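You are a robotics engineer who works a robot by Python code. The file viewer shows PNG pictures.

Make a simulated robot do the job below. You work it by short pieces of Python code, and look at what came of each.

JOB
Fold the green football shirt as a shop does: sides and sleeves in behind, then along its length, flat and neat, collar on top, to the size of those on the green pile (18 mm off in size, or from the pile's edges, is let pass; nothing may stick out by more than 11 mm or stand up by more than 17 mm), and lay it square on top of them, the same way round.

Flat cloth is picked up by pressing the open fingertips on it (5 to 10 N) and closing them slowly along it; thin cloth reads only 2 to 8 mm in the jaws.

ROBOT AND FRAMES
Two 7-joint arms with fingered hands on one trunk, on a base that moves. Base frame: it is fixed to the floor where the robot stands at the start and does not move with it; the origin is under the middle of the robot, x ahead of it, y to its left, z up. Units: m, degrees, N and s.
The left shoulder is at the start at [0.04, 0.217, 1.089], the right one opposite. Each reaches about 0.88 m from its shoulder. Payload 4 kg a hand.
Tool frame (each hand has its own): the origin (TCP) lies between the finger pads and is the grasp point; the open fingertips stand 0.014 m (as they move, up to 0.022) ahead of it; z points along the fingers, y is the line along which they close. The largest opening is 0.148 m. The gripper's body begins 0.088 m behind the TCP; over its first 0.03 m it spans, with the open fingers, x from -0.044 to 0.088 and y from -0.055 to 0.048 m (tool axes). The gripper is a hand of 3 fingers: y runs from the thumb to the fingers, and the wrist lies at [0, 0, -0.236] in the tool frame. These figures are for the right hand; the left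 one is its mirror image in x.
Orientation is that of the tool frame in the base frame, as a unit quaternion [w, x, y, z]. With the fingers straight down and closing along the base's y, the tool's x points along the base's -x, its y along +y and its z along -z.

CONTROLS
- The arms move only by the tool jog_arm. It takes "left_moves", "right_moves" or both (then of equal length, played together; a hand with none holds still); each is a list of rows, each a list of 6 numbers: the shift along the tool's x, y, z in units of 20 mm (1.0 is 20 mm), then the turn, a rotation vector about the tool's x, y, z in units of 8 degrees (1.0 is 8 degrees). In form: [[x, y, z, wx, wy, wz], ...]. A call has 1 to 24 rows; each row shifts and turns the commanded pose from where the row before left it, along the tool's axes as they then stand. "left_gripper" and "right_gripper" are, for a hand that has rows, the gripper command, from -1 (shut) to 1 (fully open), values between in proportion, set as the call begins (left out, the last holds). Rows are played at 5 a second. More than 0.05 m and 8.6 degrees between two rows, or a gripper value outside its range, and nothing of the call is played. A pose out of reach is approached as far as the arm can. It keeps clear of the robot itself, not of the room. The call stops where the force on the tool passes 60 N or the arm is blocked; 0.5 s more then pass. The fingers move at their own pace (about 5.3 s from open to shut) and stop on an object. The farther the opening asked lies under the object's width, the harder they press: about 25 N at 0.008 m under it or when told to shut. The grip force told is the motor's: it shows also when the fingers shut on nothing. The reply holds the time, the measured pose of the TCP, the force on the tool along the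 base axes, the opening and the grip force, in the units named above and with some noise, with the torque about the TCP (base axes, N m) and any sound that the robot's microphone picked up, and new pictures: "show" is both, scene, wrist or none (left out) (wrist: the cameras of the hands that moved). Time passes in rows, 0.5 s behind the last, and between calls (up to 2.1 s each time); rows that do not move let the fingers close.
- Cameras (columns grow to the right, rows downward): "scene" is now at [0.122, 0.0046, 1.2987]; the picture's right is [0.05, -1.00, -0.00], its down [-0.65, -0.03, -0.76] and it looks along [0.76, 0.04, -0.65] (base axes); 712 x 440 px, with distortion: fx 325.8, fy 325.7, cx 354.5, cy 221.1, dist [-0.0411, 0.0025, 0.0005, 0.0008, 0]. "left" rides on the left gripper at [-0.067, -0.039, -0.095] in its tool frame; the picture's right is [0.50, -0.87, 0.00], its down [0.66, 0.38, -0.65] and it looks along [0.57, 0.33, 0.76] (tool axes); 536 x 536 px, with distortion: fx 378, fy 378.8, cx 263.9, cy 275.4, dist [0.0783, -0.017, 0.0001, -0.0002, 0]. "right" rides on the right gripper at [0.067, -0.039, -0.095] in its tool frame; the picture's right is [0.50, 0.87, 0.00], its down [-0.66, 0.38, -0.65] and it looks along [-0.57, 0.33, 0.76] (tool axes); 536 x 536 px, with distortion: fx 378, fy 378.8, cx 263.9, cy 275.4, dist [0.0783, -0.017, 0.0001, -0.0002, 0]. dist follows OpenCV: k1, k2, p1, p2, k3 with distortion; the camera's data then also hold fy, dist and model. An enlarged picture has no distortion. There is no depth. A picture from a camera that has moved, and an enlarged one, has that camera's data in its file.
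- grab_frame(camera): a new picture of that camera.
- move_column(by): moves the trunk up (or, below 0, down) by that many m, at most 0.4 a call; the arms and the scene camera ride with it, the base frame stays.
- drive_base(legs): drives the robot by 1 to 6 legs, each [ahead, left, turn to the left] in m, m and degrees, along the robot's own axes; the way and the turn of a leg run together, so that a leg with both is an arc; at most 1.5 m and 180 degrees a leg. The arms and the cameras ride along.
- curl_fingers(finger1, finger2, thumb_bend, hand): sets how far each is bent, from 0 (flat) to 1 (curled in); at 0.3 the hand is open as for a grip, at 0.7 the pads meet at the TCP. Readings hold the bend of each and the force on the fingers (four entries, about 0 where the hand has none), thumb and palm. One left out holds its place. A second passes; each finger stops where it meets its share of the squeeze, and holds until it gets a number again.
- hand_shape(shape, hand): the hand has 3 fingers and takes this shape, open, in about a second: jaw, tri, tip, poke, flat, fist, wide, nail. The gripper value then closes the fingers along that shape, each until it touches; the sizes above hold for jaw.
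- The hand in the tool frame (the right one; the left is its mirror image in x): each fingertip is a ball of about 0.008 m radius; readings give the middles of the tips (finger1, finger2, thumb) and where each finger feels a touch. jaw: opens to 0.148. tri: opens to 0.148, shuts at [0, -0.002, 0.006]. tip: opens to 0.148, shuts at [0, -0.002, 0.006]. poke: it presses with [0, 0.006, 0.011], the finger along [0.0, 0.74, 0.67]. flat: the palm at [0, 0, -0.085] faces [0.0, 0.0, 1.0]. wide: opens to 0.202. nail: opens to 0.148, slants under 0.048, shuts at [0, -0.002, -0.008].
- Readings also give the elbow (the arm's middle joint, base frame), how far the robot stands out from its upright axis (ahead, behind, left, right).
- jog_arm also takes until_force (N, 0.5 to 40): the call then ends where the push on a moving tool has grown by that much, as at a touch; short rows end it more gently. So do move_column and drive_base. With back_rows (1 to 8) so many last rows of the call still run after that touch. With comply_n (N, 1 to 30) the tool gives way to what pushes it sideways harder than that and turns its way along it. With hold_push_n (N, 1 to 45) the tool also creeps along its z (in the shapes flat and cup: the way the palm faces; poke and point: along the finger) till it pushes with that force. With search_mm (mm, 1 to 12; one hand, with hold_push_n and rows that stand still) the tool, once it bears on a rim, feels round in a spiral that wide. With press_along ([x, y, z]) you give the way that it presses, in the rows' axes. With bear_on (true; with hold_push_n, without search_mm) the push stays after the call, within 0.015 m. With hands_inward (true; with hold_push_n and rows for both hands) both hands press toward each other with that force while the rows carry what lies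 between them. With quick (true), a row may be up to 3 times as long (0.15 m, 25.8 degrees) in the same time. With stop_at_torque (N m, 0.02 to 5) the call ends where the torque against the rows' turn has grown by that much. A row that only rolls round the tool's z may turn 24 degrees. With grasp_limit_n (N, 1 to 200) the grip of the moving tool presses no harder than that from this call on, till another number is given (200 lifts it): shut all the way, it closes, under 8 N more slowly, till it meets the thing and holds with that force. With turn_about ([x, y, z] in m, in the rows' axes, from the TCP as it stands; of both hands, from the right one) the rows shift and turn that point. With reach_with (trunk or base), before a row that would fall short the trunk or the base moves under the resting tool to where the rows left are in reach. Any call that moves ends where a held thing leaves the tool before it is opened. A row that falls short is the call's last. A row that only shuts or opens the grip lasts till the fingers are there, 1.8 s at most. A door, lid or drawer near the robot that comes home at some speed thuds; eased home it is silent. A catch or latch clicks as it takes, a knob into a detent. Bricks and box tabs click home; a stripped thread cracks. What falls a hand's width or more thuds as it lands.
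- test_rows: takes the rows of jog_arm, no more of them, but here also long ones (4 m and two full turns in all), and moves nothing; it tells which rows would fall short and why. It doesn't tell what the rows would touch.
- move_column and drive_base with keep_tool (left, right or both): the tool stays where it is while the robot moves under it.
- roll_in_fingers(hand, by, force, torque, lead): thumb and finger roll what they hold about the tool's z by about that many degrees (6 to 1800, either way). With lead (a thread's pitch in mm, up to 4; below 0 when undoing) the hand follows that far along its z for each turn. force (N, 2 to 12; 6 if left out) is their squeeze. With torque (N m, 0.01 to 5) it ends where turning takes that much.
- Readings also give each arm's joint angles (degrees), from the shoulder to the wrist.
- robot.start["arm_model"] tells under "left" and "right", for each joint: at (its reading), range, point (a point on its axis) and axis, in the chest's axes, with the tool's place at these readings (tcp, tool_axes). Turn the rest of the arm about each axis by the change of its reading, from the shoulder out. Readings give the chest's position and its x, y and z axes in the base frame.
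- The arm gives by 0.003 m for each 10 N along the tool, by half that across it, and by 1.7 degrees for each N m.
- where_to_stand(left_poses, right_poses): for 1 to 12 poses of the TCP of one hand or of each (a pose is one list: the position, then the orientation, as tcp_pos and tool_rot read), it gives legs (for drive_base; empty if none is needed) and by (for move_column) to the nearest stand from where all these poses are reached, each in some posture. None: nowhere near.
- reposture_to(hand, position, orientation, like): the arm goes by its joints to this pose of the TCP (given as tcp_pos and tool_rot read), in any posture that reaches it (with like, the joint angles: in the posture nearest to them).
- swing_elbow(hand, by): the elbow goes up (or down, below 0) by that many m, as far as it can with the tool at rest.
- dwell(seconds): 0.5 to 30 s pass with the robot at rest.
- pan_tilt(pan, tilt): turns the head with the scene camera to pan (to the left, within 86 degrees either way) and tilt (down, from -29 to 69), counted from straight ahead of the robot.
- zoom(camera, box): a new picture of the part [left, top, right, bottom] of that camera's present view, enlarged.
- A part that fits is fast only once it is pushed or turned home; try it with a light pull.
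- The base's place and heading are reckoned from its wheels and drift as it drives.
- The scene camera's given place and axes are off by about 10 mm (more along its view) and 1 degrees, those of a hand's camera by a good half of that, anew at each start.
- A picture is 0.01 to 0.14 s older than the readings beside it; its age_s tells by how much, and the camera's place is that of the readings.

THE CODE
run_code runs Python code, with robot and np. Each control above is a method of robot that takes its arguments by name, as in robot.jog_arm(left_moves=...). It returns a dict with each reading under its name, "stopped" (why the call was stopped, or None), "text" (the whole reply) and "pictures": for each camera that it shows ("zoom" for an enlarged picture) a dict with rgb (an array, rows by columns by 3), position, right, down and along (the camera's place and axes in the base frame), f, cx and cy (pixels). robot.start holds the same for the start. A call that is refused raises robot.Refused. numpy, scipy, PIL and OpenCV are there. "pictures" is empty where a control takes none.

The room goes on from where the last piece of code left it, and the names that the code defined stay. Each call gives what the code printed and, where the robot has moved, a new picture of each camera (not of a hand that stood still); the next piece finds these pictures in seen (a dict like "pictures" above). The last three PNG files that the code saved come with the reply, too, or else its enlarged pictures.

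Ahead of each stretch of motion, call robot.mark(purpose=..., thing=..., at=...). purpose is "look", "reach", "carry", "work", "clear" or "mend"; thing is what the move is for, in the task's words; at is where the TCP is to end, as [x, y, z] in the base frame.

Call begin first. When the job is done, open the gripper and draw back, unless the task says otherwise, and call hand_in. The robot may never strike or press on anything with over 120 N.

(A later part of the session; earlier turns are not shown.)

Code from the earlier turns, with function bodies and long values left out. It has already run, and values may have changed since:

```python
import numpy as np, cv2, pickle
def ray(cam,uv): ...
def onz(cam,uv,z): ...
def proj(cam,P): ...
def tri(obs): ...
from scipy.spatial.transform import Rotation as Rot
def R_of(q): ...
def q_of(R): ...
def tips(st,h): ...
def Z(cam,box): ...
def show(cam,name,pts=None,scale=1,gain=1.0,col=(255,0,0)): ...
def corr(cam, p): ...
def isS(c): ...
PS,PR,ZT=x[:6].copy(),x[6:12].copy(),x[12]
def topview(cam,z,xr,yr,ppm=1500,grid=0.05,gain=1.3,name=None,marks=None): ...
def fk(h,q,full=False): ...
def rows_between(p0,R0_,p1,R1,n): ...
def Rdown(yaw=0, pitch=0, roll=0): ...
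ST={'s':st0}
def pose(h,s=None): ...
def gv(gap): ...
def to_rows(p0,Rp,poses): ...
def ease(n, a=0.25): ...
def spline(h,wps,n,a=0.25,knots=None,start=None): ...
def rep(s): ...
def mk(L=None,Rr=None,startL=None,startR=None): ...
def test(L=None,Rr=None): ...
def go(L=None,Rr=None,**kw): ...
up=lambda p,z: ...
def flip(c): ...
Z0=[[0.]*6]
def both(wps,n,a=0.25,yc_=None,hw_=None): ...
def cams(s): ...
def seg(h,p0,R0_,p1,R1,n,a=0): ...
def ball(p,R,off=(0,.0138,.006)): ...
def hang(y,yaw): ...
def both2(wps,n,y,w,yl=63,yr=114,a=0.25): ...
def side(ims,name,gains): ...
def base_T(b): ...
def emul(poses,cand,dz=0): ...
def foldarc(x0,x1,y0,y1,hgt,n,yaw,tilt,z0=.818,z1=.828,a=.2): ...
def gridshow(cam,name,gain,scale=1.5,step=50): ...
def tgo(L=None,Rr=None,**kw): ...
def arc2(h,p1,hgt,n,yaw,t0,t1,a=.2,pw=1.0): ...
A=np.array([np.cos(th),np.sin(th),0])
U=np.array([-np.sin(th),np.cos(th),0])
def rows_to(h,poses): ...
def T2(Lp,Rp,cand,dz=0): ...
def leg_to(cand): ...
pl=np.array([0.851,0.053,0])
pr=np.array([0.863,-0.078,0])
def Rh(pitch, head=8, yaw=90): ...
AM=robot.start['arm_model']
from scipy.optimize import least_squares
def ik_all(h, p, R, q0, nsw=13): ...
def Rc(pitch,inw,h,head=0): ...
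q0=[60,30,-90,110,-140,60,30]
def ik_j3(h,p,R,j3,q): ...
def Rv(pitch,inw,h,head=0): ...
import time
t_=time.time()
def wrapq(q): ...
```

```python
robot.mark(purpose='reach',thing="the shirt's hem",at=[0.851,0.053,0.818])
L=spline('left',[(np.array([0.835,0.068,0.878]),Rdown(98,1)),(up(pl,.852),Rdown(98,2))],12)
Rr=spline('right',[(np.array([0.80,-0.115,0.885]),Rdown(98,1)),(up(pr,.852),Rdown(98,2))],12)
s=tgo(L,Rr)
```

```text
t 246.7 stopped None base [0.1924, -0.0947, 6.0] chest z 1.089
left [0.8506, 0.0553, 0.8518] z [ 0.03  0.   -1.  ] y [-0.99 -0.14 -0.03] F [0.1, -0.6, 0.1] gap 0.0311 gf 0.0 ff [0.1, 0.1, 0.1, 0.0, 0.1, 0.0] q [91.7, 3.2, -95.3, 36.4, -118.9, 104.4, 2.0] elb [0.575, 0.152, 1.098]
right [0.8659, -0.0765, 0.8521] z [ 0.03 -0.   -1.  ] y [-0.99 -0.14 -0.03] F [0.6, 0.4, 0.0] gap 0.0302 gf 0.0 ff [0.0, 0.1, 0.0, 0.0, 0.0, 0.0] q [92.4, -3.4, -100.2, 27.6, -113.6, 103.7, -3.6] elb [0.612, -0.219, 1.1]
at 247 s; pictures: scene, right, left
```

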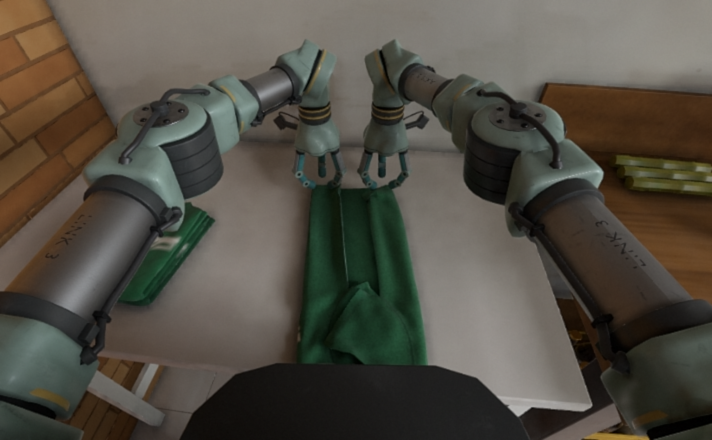

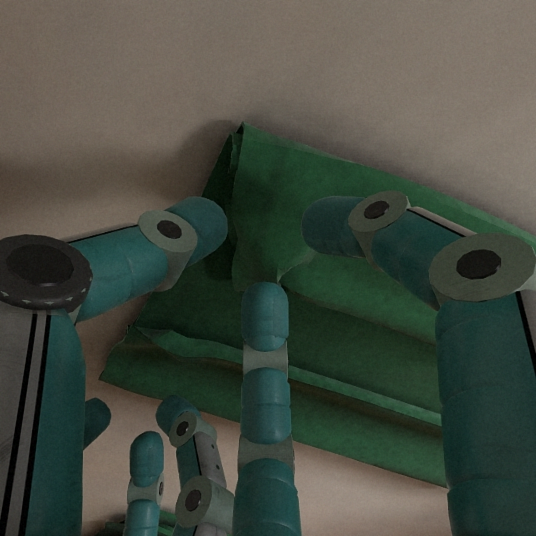

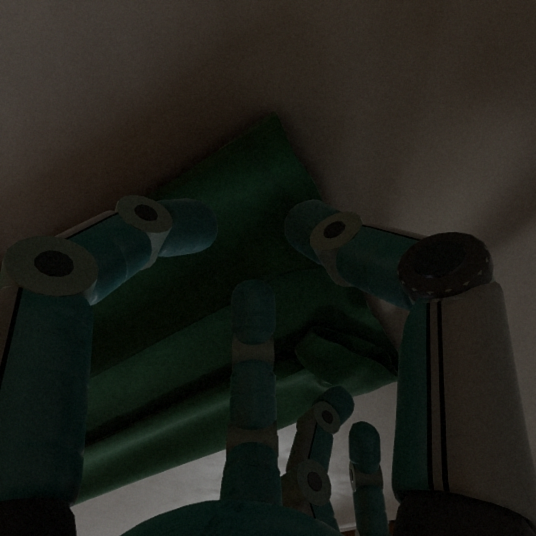

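```python
C=cams(seen);s=ST['s']
for h,n,g_ in (('left','a.png',5),('right','b.png',2.2)):
    T=tips(s,h);print(h,T.round(4))
    P=T.copy();P[:,2]=0.815
    show(C[h],n,pts=P,scale=1.6,gain=g_)
zs=corr(Z('scene',[290,130,420,220]),PS)
P=np.vstack([tips(s,'left'),tips(s,'right')]);P2=P.copy();P2[:,2]=0.815
show(zs,'c.png',pts=np.vstack([P,P2]),gain=2.2,scale=1.6)
```

```text
left [[0.837  0.0741 0.8458]
 [0.843  0.0338 0.8457]
 [0.8737 0.0587 0.8478]]
right [[ 0.8564 -0.0976  0.8467]
 [ 0.852  -0.0579  0.8462]
 [ 0.8889 -0.0739  0.8466]]
at 247 s; pictures: a.png, b.png, c.png
```

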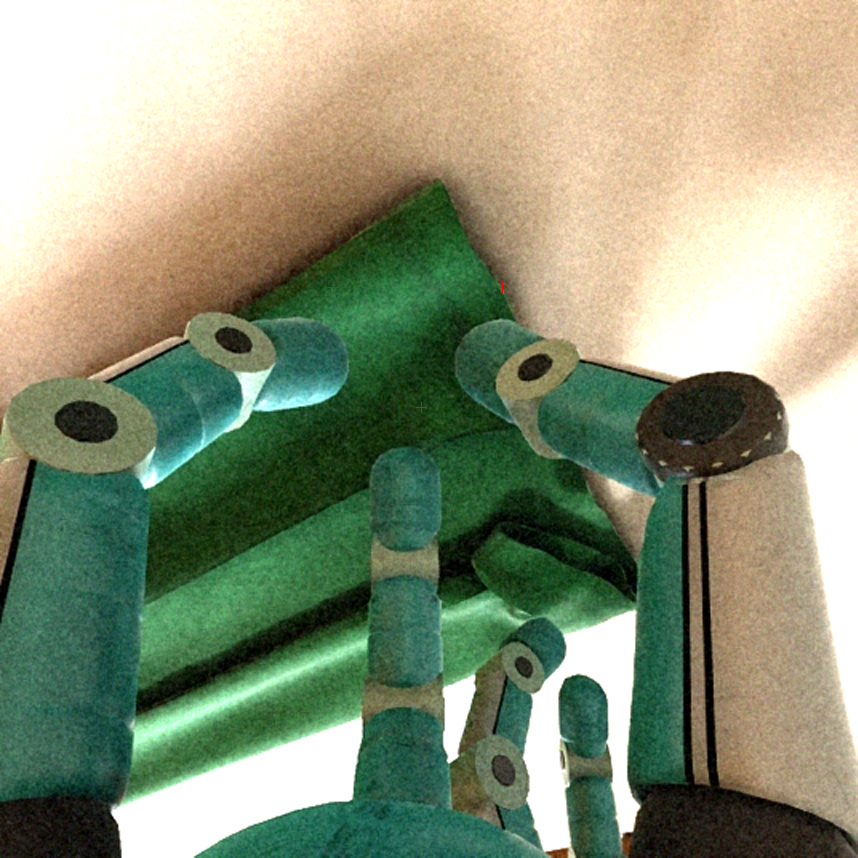

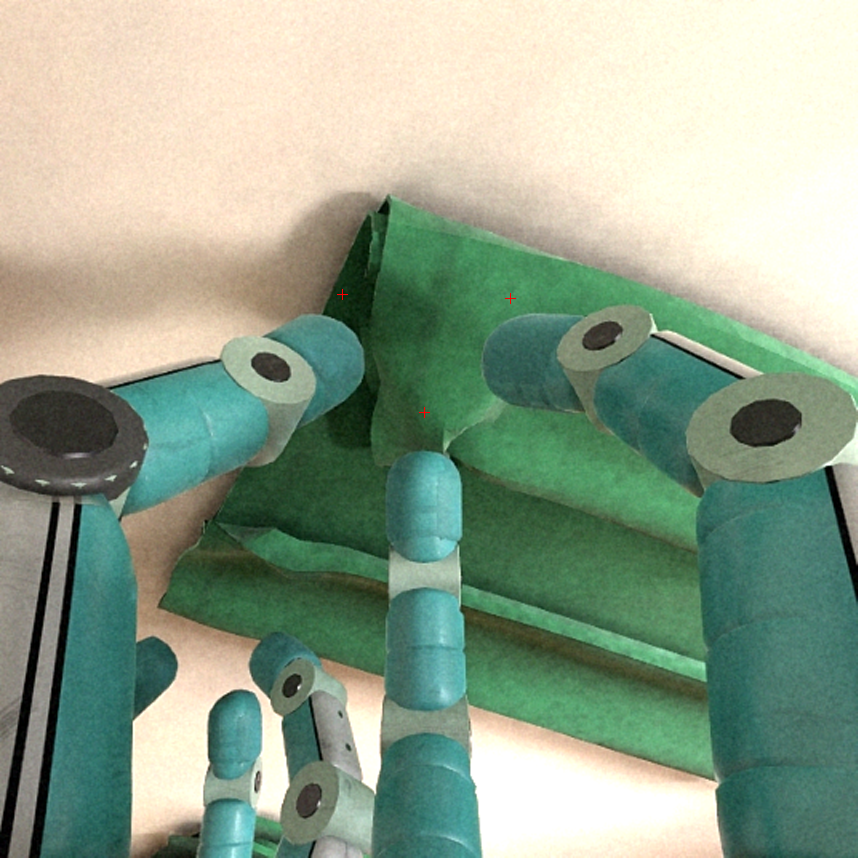

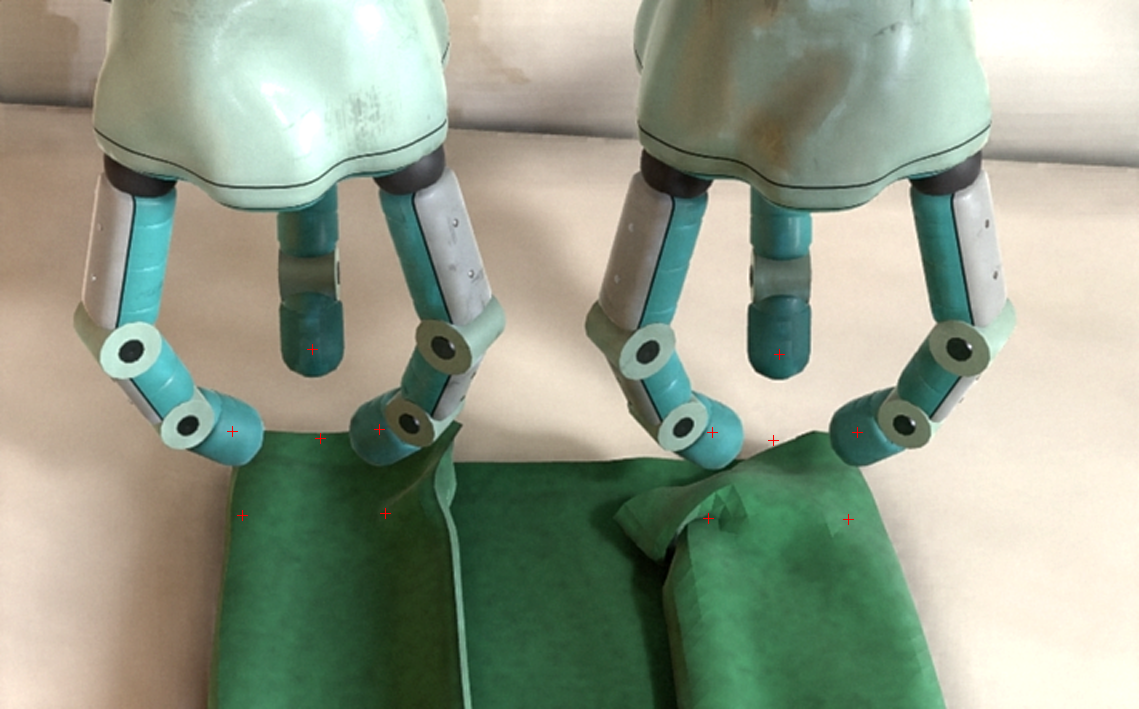

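```python
pl=np.array([0.848,0.052,0]);pr=np.array([0.861,-0.080,0])
L=spline('left',[(up(pl,.835),Rdown(98,1.5)),(up(pl,.813),Rdown(98,1.5))],8,a=0)
Rr=spline('right',[(up(pr,.835),Rdown(98,1.5)),(up(pr,.813),Rdown(98,1.5))],8,a=0)
s=tgo(L,Rr,until_force=4.5)
s=rep(robot.jog_arm(left_moves=Z0*2,right_moves=Z0*2,hold_push_n=6))
print(s['text'][-400:])
```

```text
t 249.0 stopped stopped in row 8 (right hand): the force on the tool changed by as much as was asked; the commanded pose now lies on the row's line, as far along as the tool got base [0.1925, -0.0947, 6.0] chest z 1.0889
left [0.848, 0.0511, 0.8188] z [ 0.03 -0.   -1.  ] y [-0.99 -0.14 -0.03] F [0.4, -0.7, 1.6] gap 0.0286 gf 0.0 ff [0.0, 0.0, 0.0, 0.1, 0.0, 0.0] q [88.5, 3.4, -94.8, 37.2, -119.0, 100.8, 4.4] elb [0.575, 0.153, 1.077]
right [0.8597, -0.0792, 0.8194] z [ 0.03  0.01 -1.  ] y [-0.99 -0.14 -0.03] F [0.5, 1.0, 2.2] gap 0.03 gf 0.1 ff [0.0, 0.0, 0.0, 0.0, 0.0, 0.1] q [89.6, -0.5, -99.4, 33.7, -113.9, 99.5, 1.6] elb [0.616, -0.237, 1.082]
t 249.7 stopped None base [0.1925, -0.0947, 6.0] chest z 1.089
left [0.8477, 0.0515, 0.8182] z [ 0.03 -0.   -1.  ] y [-0.99 -0.14 -0.03] F [0.8, -0.8, 2.7] gap 0.03 gf 0.0 ff [0.1, 0.0, 0.0, 0.0, 0.1, 0.0] q [88.4, 3.5, -94.8, 37.4, -119.0, 100.7, 4.5] elb [0.574, 0.153, 1.077]
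right [0.8598, -0.0799, 0.8192] z [ 0.03  0.01 -1.  ] y [-0.99 -0.14 -0.03] F [0.9, 1.6, 3.7] gap 0.0305 gf 0.1 ff [0.0, 0.0, 0.0, 0.1, 0.0, 0.0] q [89.6, -0.4, -99.4, 33.8, -113.9, 99.4, 1.8] elb [0.616, -0.238, 1.0819]
low a turn about the tool's z of: [170.0, -180.0]
right joints allow a turn about the tool's z of: [170.0, -170.0]
trunk travel left (down, up): [-0.26, 0.246]
robot x, y, heading: [0.1925, -0.0947, 6.0]
stands out: [0.73, 0.28, 0.28, 0.28]
chest position: [0.1994, -0.0981, 1.089]
chest axes: [[0.9939, 0.1097, -0.0053], [-0.1097, 0.994, -0.0002], [0.0053, 0.0008, 1.0]]
head pan, tilt: [-0.1, 44.9]
at 250 s; pictures: scene, right, left
```

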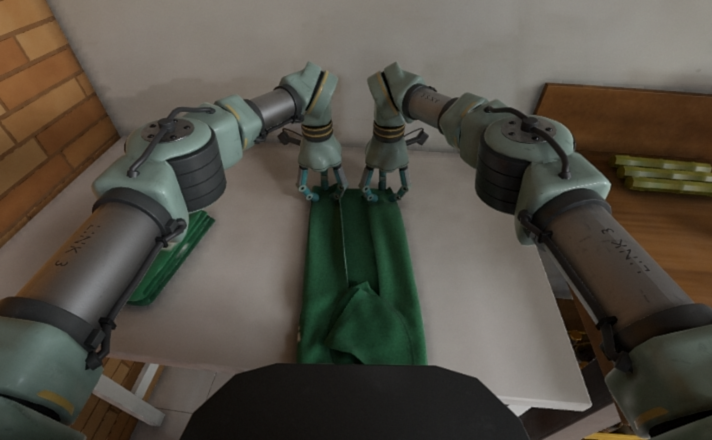

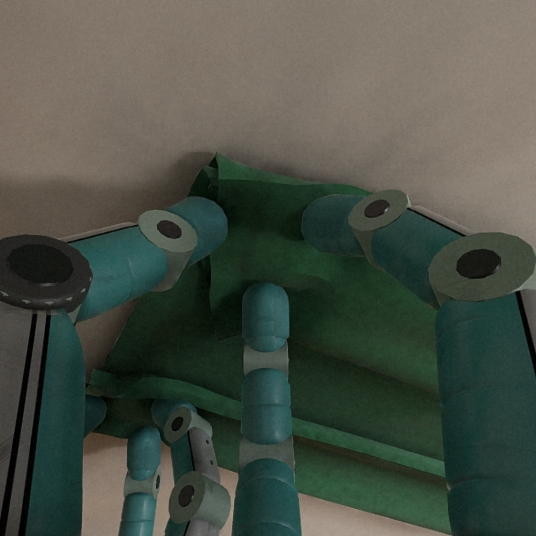

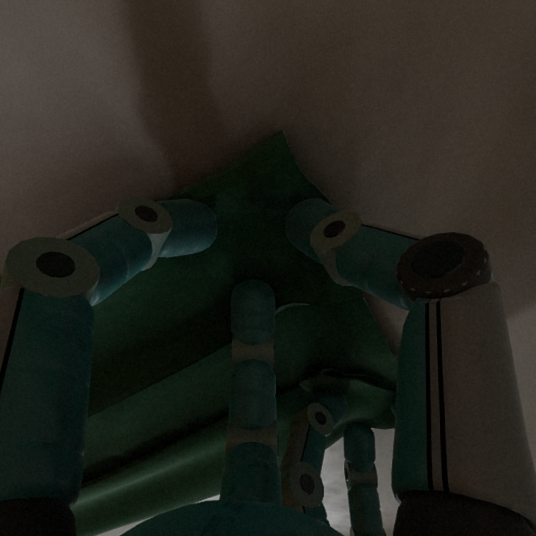

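```python
s=rep(robot.jog_arm(left_moves=Z0*2,right_moves=Z0*2,hold_push_n=6))
s=rep(robot.jog_arm(left_moves=Z0*8,right_moves=Z0*8,hold_push_n=6,left_gripper=-1,right_gripper=-1))
PL0=pose('left')[0];PR0=pose('right')[0]
if not s['stopped']:
    robot.mark(purpose='work',thing='fold the shirt along its length',at=list(up(PL0-0.045*A,0.872)))
    L=spline('left',[(up(PL0-0.008*A,0.842),Rh(4)),(up(PL0-0.045*A,0.872),Rh(10))],8)
    Rr=spline('right',[(up(PR0-0.008*A,0.842),Rh(4)),(up(PR0-0.045*A,0.872),Rh(10))],8)
    s=tgo(L,Rr)
```

```text
t 250.4 stopped None base [0.1925, -0.0947, 6.0] chest z 1.089
left [0.8473, 0.0514, 0.8178] z [ 0.04 -0.   -1.  ] y [-0.99 -0.14 -0.03] F [1.0, -0.8, 5.7] gap 0.0297 gf 0.0 ff [0.0, 0.1, 0.0, 0.0, 0.0, 0.0] q [88.3, 3.5, -94.8, 37.4, -119.0, 100.6, 4.6] elb [0.574, 0.153, 1.077]
right [0.8596, -0.0799, 0.8188] z [ 0.03  0.01 -1.  ] y [-0.99 -0.14 -0.03] F [1.2, 1.7, 5.8] gap 0.0305 gf 0.1 ff [0.0, 0.1, 0.1, 0.1, 0.0, 0.0] q [89.5, -0.4, -99.4, 33.6, -113.9, 99.2, 1.7] elb [0.616, -0.238, 1.081]
t 253.8 stopped None base [0.1925, -0.0947, 6.0] chest z 1.089
left [0.8476, 0.051, 0.8178] z [ 0.04 -0.01 -1.  ] y [-0.99 -0.14 -0.03] F [1.1, -1.3, 6.4] gap 0.0 gf 24.8 ff [0.0, 0.0, 0.0, 0.0, 0.0, 0.0] q [88.3, 3.5, -94.7, 37.2, -118.9, 100.5, 4.5] elb [0.574, 0.153, 1.076]
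right [0.8598, -0.081, 0.819] z [ 0.03  0.   -1.  ] y [-0.99 -0.14 -0.03] F [0.9, 0.0, 5.7] gap 0.0 gf 25.2 ff [0.0, 0.0, 0.0, 0.1, 0.1, 0.1] q [89.5, -0.5, -99.5, 33.5, -113.9, 99.4, 1.5] elb [0.616, -0.237, 1.082]
t 256.9 stopped None base [0.1924, -0.0947, 6.0] chest z 1.089
left [0.8035, 0.0449, 0.8693] z [ 0.16  0.03 -0.99] y [-0.98 -0.13 -0.17] F [0.0, -1.1, -0.7] gap 0.0 gf 24.6 ff [0.0, 0.0, 0.1, 0.0, 0.0, 0.0] q [93.8, 16.1, -93.9, 72.9, -125.2, 100.4, 27.8] elb [0.558, 0.232, 1.111]
right [0.814, -0.0869, 0.8692] z [ 0.17  0.02 -0.99] y [-0.98 -0.14 -0.17] F [1.8, 0.7, 0.2] gap 0.0 gf 24.9 ff [0.1, 0.0, 0.1, 0.1, 0.1, 0.0] q [95.8, 14.2, -97.6, 73.0, -120.5, 96.2, 28.2] elb [0.622, -0.33, 1.122]
at 257 s; pictures: scene, right, left
```

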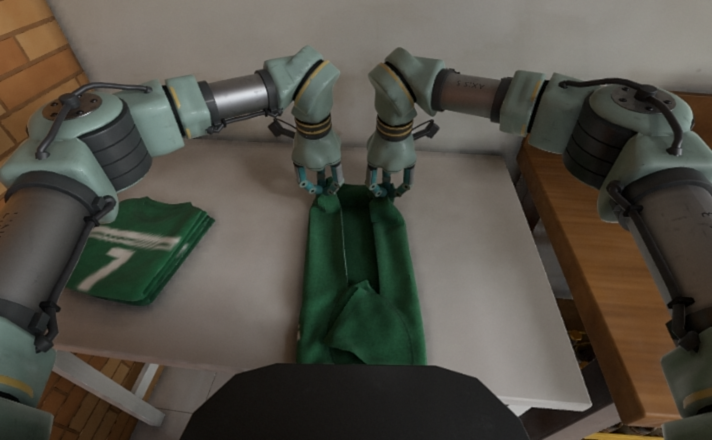

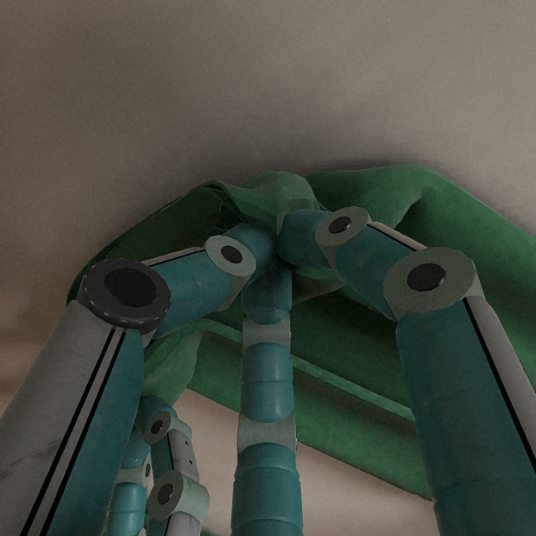

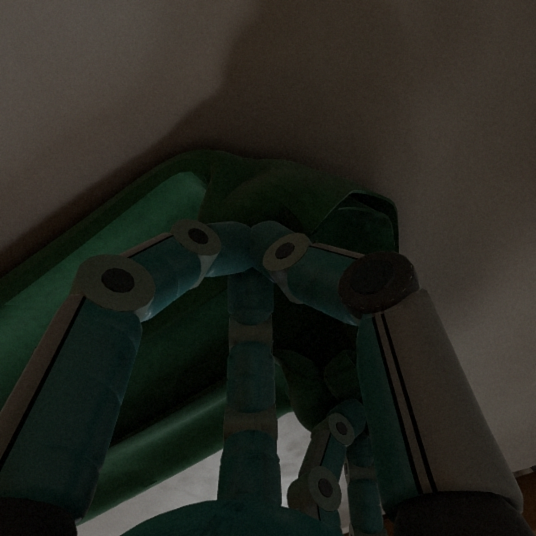

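```python
C=cams(seen)
show(C['left'],'a.png',scale=1.5,gain=5);show(C['right'],'b.png',scale=1.5,gain=2.4)
zs=corr(Z('scene',[265,140,445,270]),PS);show(zs,'c.png',gain=2.4,scale=1.6)
```

```text
at 257 s; pictures: a.png, b.png, c.png
```

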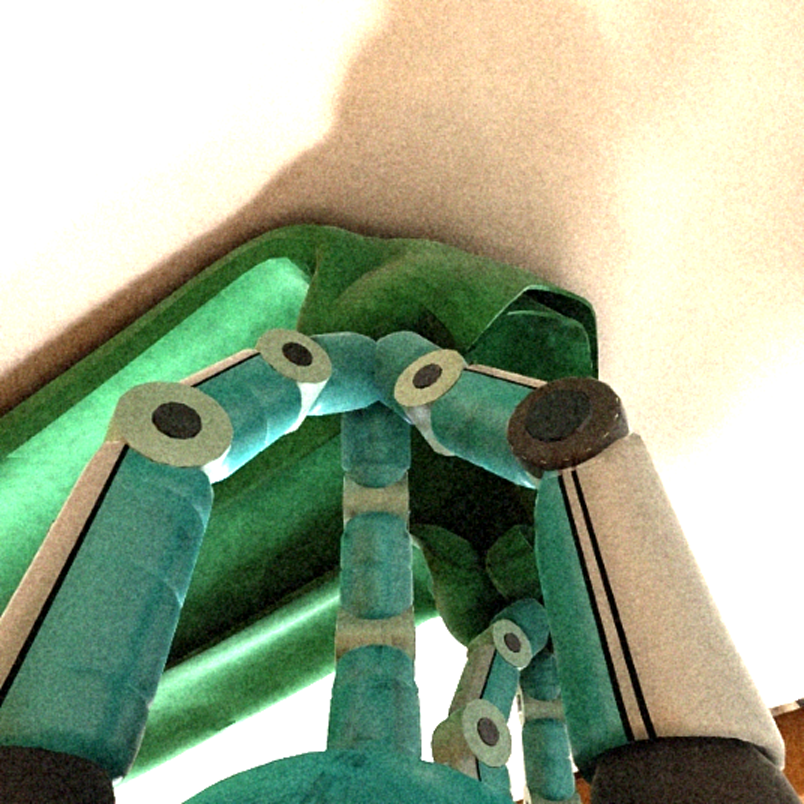

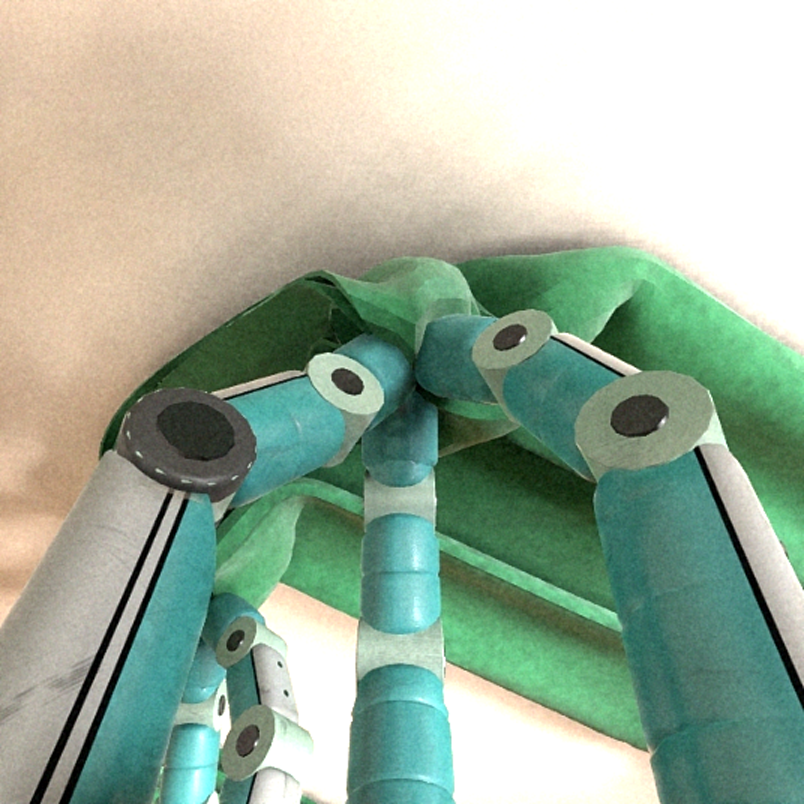

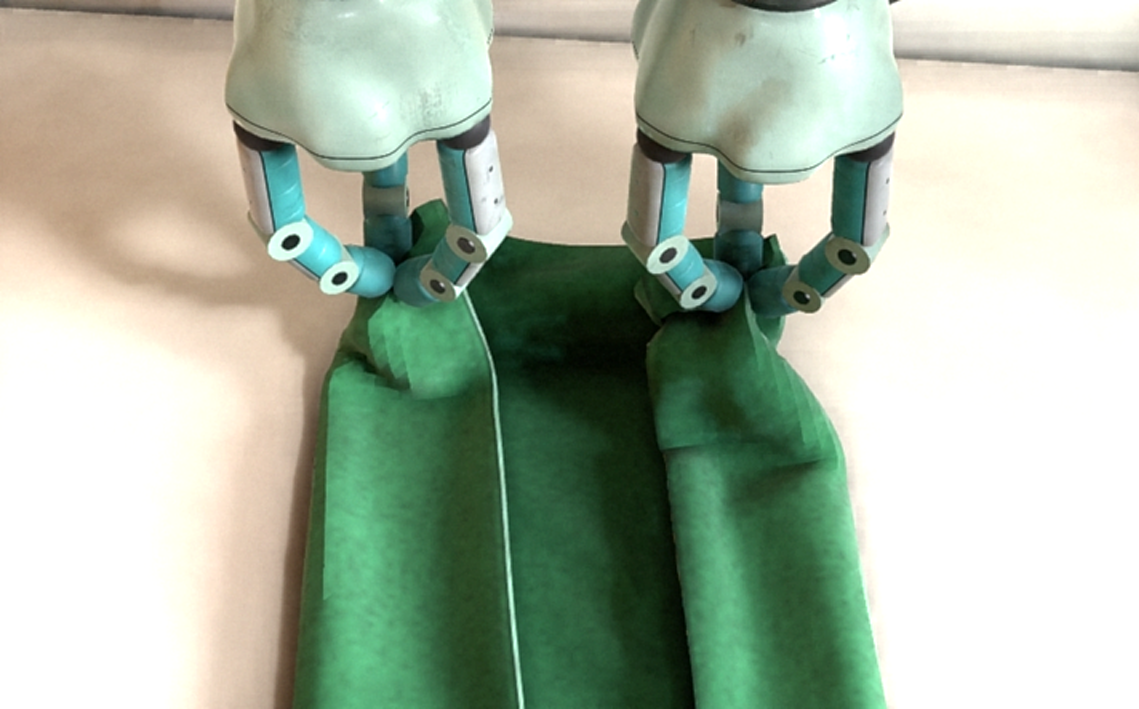

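```python
def unscale(uv,sc): return (np.array(uv,float)+.5)/sc-.5
zsr=[0.803,0.81,0.82,0.83,0.84,0.85,0.86]
P=np.array([onz(zs,unscale((575,245),1.6),z)[0] for z in zsr]);print(P.round(3))
P2=np.array([onz(zs,unscale((432,203),1.6),z)[0] for z in zsr]);print(P2.round(3))
P3=np.array([onz(zs,unscale((772,238),1.6),z)[0] for z in zsr]);print(P3.round(3))
show(C['right'],'b.png',pts=np.vstack([P,P2,P3]),scale=1.8,gain=2.6)
show(C['left'],'a.png',pts=np.vstack([P,P2,P3]),scale=1.8,gain=6)
```

```text
[[ 0.9   -0.015  0.803]
 [ 0.892 -0.016  0.81 ]
 [ 0.88  -0.017  0.82 ]
 [ 0.867 -0.019  0.83 ]
 [ 0.855 -0.02   0.84 ]
 [ 0.843 -0.022  0.85 ]
 [ 0.831 -0.023  0.86 ]]
[[0.922 0.053 0.803]
 [0.913 0.051 0.81 ]
 [0.901 0.048 0.82 ]
 [0.888 0.045 0.83 ]
 [0.875 0.042 0.84 ]
 [0.863 0.039 0.85 ]
 [0.85  0.036 0.86 ]]
[[ 0.916 -0.1    0.803]
 [ 0.907 -0.1    0.81 ]
 [ 0.894 -0.1    0.82 ]
 [ 0.882 -0.099  0.83 ]
 [ 0.869 -0.099  0.84 ]
 [ 0.857 -0.099  0.85 ]
 [ 0.844 -0.099  0.86 ]]
at 257 s; pictures: b.png, a.png
```

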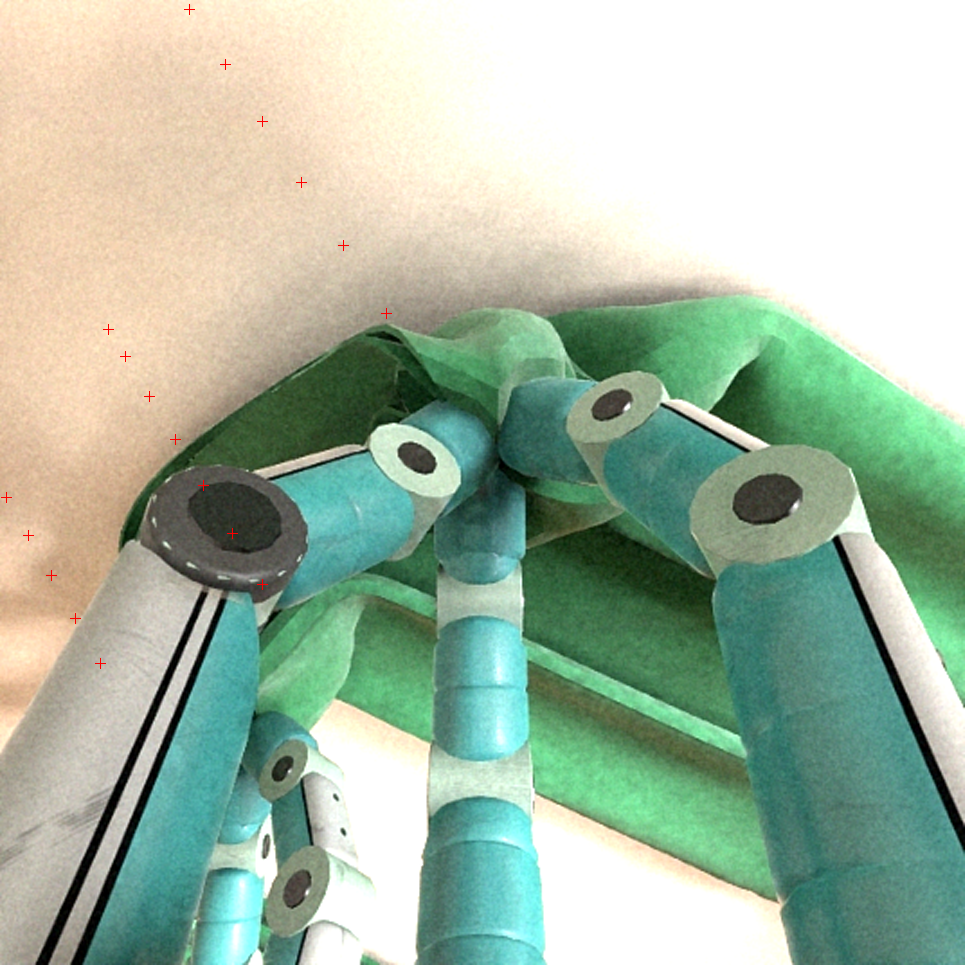

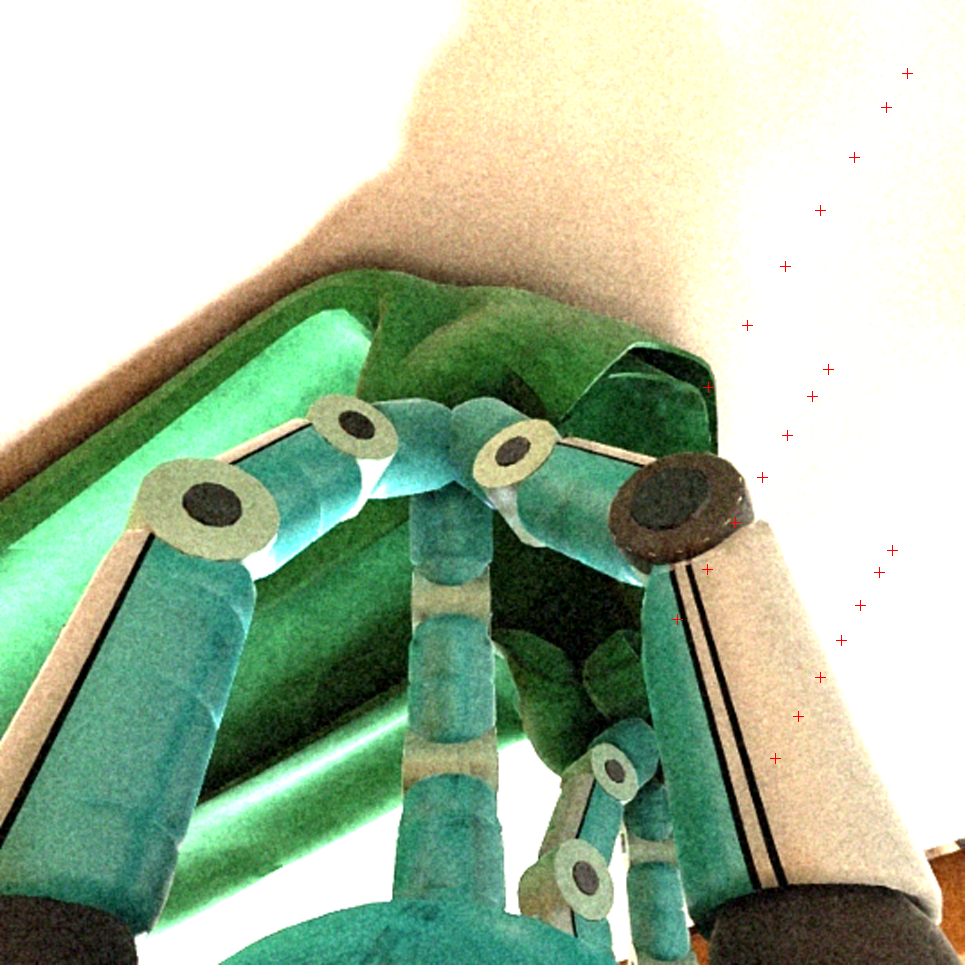

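```python
robot.mark(purpose='work',thing='fold the shirt along its length',at=list(up(PL0-0.14*A+0.015*U,0.925)))
L=spline('left',[(up(PL0-0.09*A+0.008*U,0.903),Rh(16)),(up(PL0-0.14*A+0.015*U,0.922),Rh(22))],8)
Rr=spline('right',[(up(PR0-0.09*A-0.008*U,0.903),Rh(16)),(up(PR0-0.14*A-0.015*U,0.922),Rh(22))],8)
s=tgo(L,Rr)
```

```text
t 259.1 stopped None base [0.1924, -0.0947, 6.0] chest z 1.089
left [0.7071, 0.0465, 0.9213] z [ 0.37  0.05 -0.93] y [-0.92 -0.13 -0.37] F [0.3, -1.2, -1.1] gap 0.0 gf 25.4 ff [0.1, 0.0, 0.2, 0.1, 0.0, 0.0] q [99.8, 27.6, -92.7, 111.6, -136.4, 104.9, 53.1] elb [0.525, 0.299, 1.146]
right [0.7227, -0.114, 0.9217] z [ 0.37  0.05 -0.93] y [-0.92 -0.13 -0.38] F [3.1, 0.6, 1.4] gap 0.0 gf 25.7 ff [0.0, 0.0, 0.0, 0.0, 0.0, 0.0] q [102.6, 25.8, -96.4, 111.5, -132.8, 99.6, 54.7] elb [0.604, -0.405, 1.161]
at 259 s; pictures: scene, right, left
```

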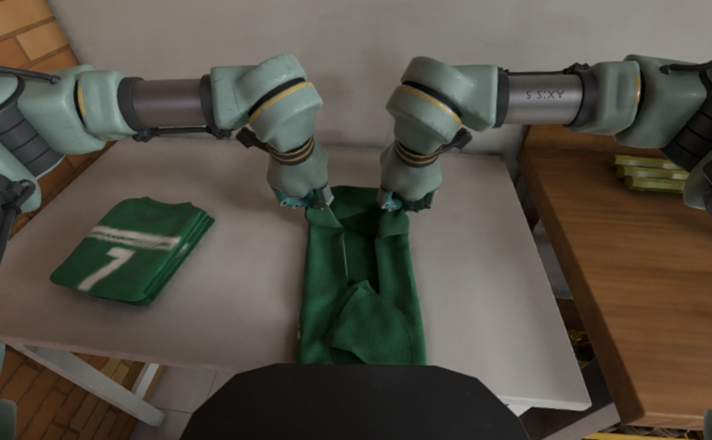

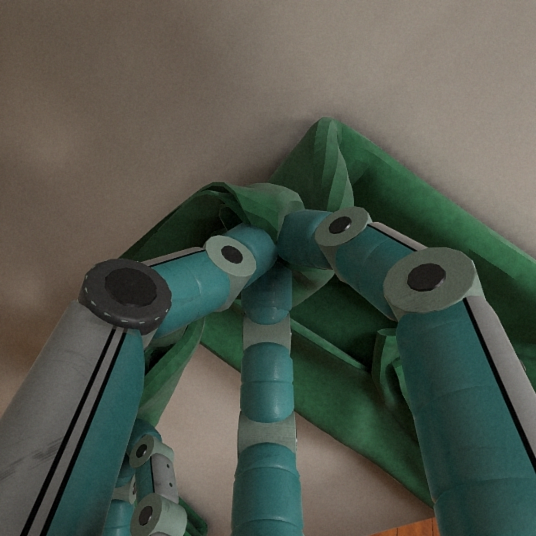

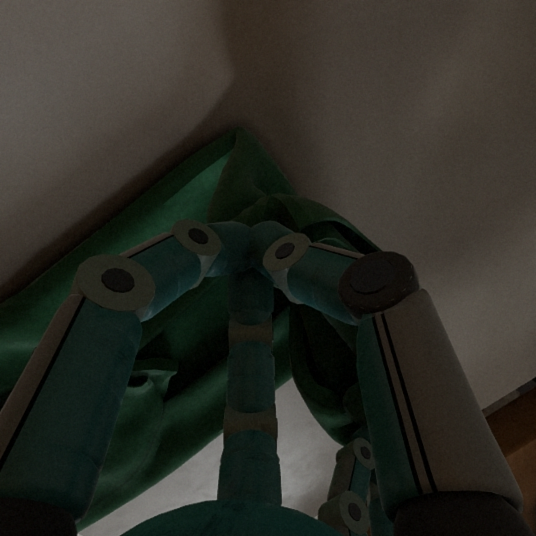

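```python
C=cams(seen)
show(C['left'],'a.png',scale=1.5,gain=5);show(C['right'],'b.png',scale=1.5,gain=2.4)
zs=corr(Z('scene',[245,150,465,300]),PS);show(zs,'c.png',gain=2.4,scale=1.6)
```

```text
at 260 s; pictures: a.png, b.png, c.png
```

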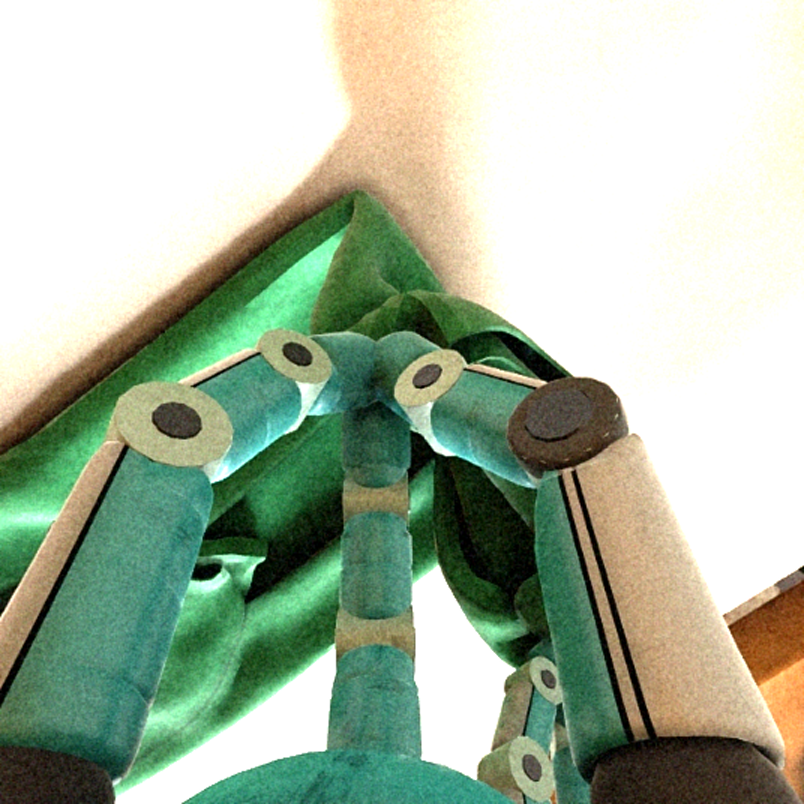

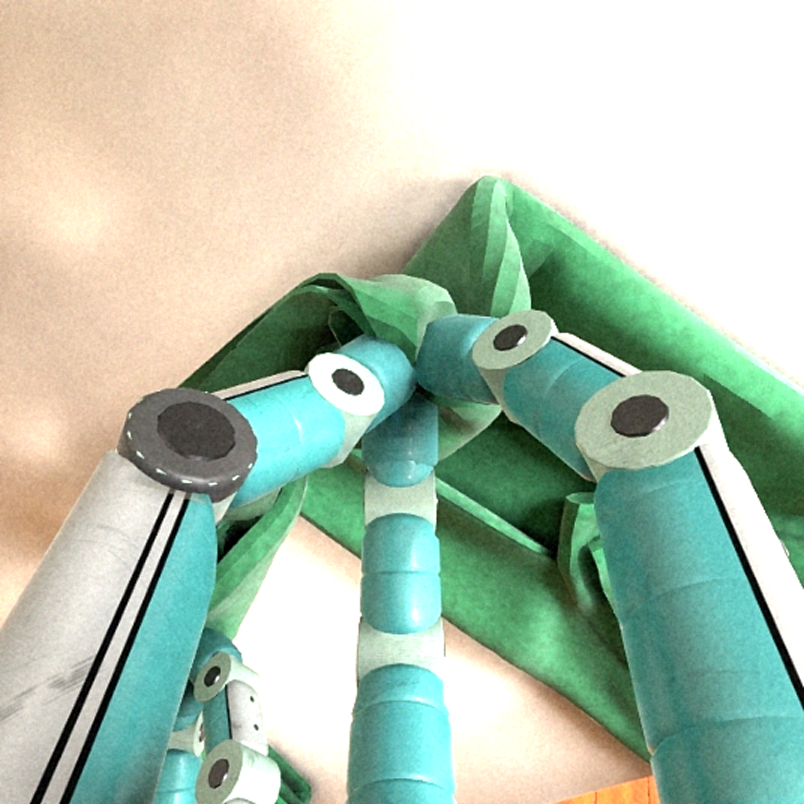

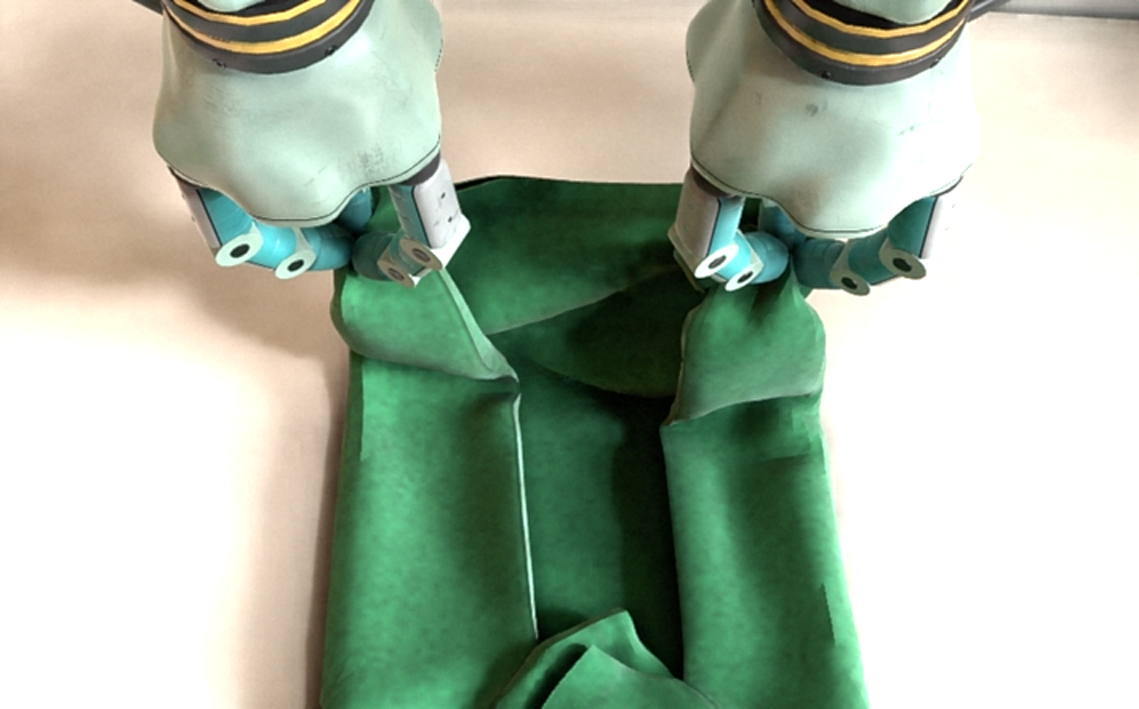

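```python
print(onz(C['right'],unscale((492,178),1.5),0.81),onz(C['left'],unscale((358,192),1.5),0.81))
b=ST['s']['robot x, y, heading']
robot.mark(purpose='work',thing='fold the shirt along its length',at=list(pose('left')[0]-0.18*A))
lg=leg_to((b[0]-0.18*A[0],b[1]-0.18*A[1],b[2]));print(lg)
s=rep(robot.drive_base(legs=[lg]))
```

```text
[[ 0.7448 -0.1374  0.81  ]] [[0.7388 0.0593 0.81  ]]
[-0.17989034886343722, -0.0062819094064501734, 0.0]
t 262.5 stopped None base [0.0131, -0.1257, 6.1] chest z 1.0889
left [0.5279, 0.0182, 0.9212] z [ 0.37  0.05 -0.93] y [-0.92 -0.13 -0.38] F [-0.6, -1.3, -1.2] gap 0.0 gf 25.0 ff [0.0, 0.0, 0.0, 0.0, 0.0, 0.0] q [99.8, 27.5, -92.8, 111.8, -136.8, 105.0, 53.7] elb [0.346, 0.271, 1.146]
right [0.5427, -0.143, 0.9212] z [ 0.37  0.05 -0.93] y [-0.92 -0.12 -0.38] F [2.7, 0.4, 1.8] gap 0.0 gf 24.9 ff [0.0, 0.1, 0.0, 0.1, 0.0, 0.0] q [102.6, 25.9, -96.5, 111.5, -132.7, 99.6, 54.7] elb [0.422, -0.433, 1.161]
at 263 s; pictures: scene, right, left
```

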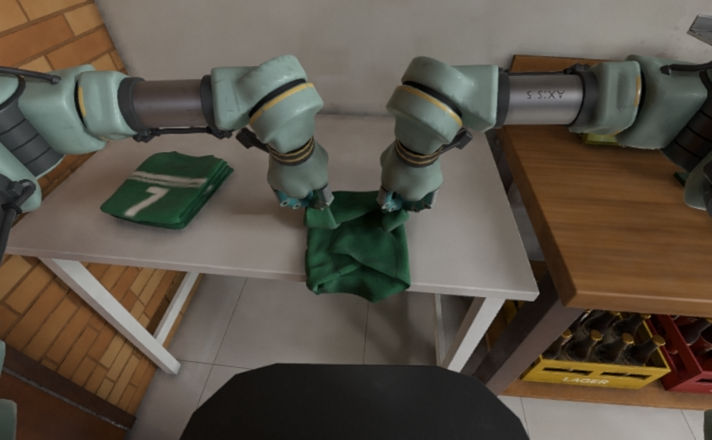

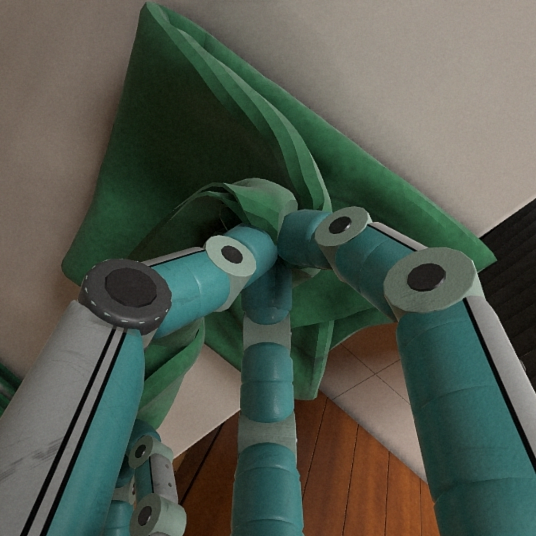

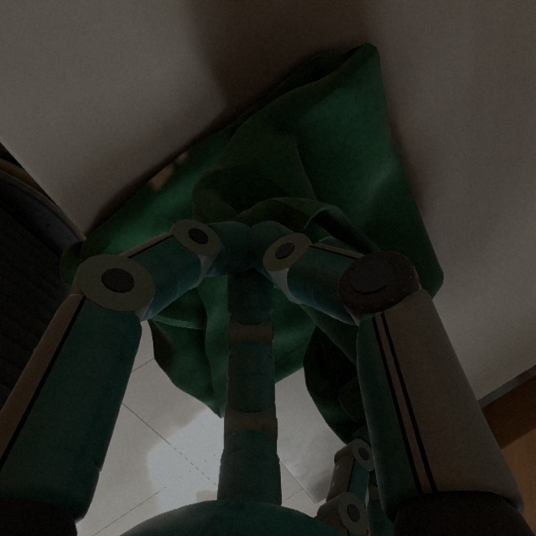

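```python
C=cams(seen)
show(C['left'],'a.png',scale=1.5,gain=5);show(C['right'],'b.png',scale=1.5,gain=2.4)
zs=corr(Z('scene',[235,165,475,325]),PS);show(zs,'c.png',gain=2.4,scale=1.8)
```

```text
at 263 s; pictures: a.png, b.png, c.png
```

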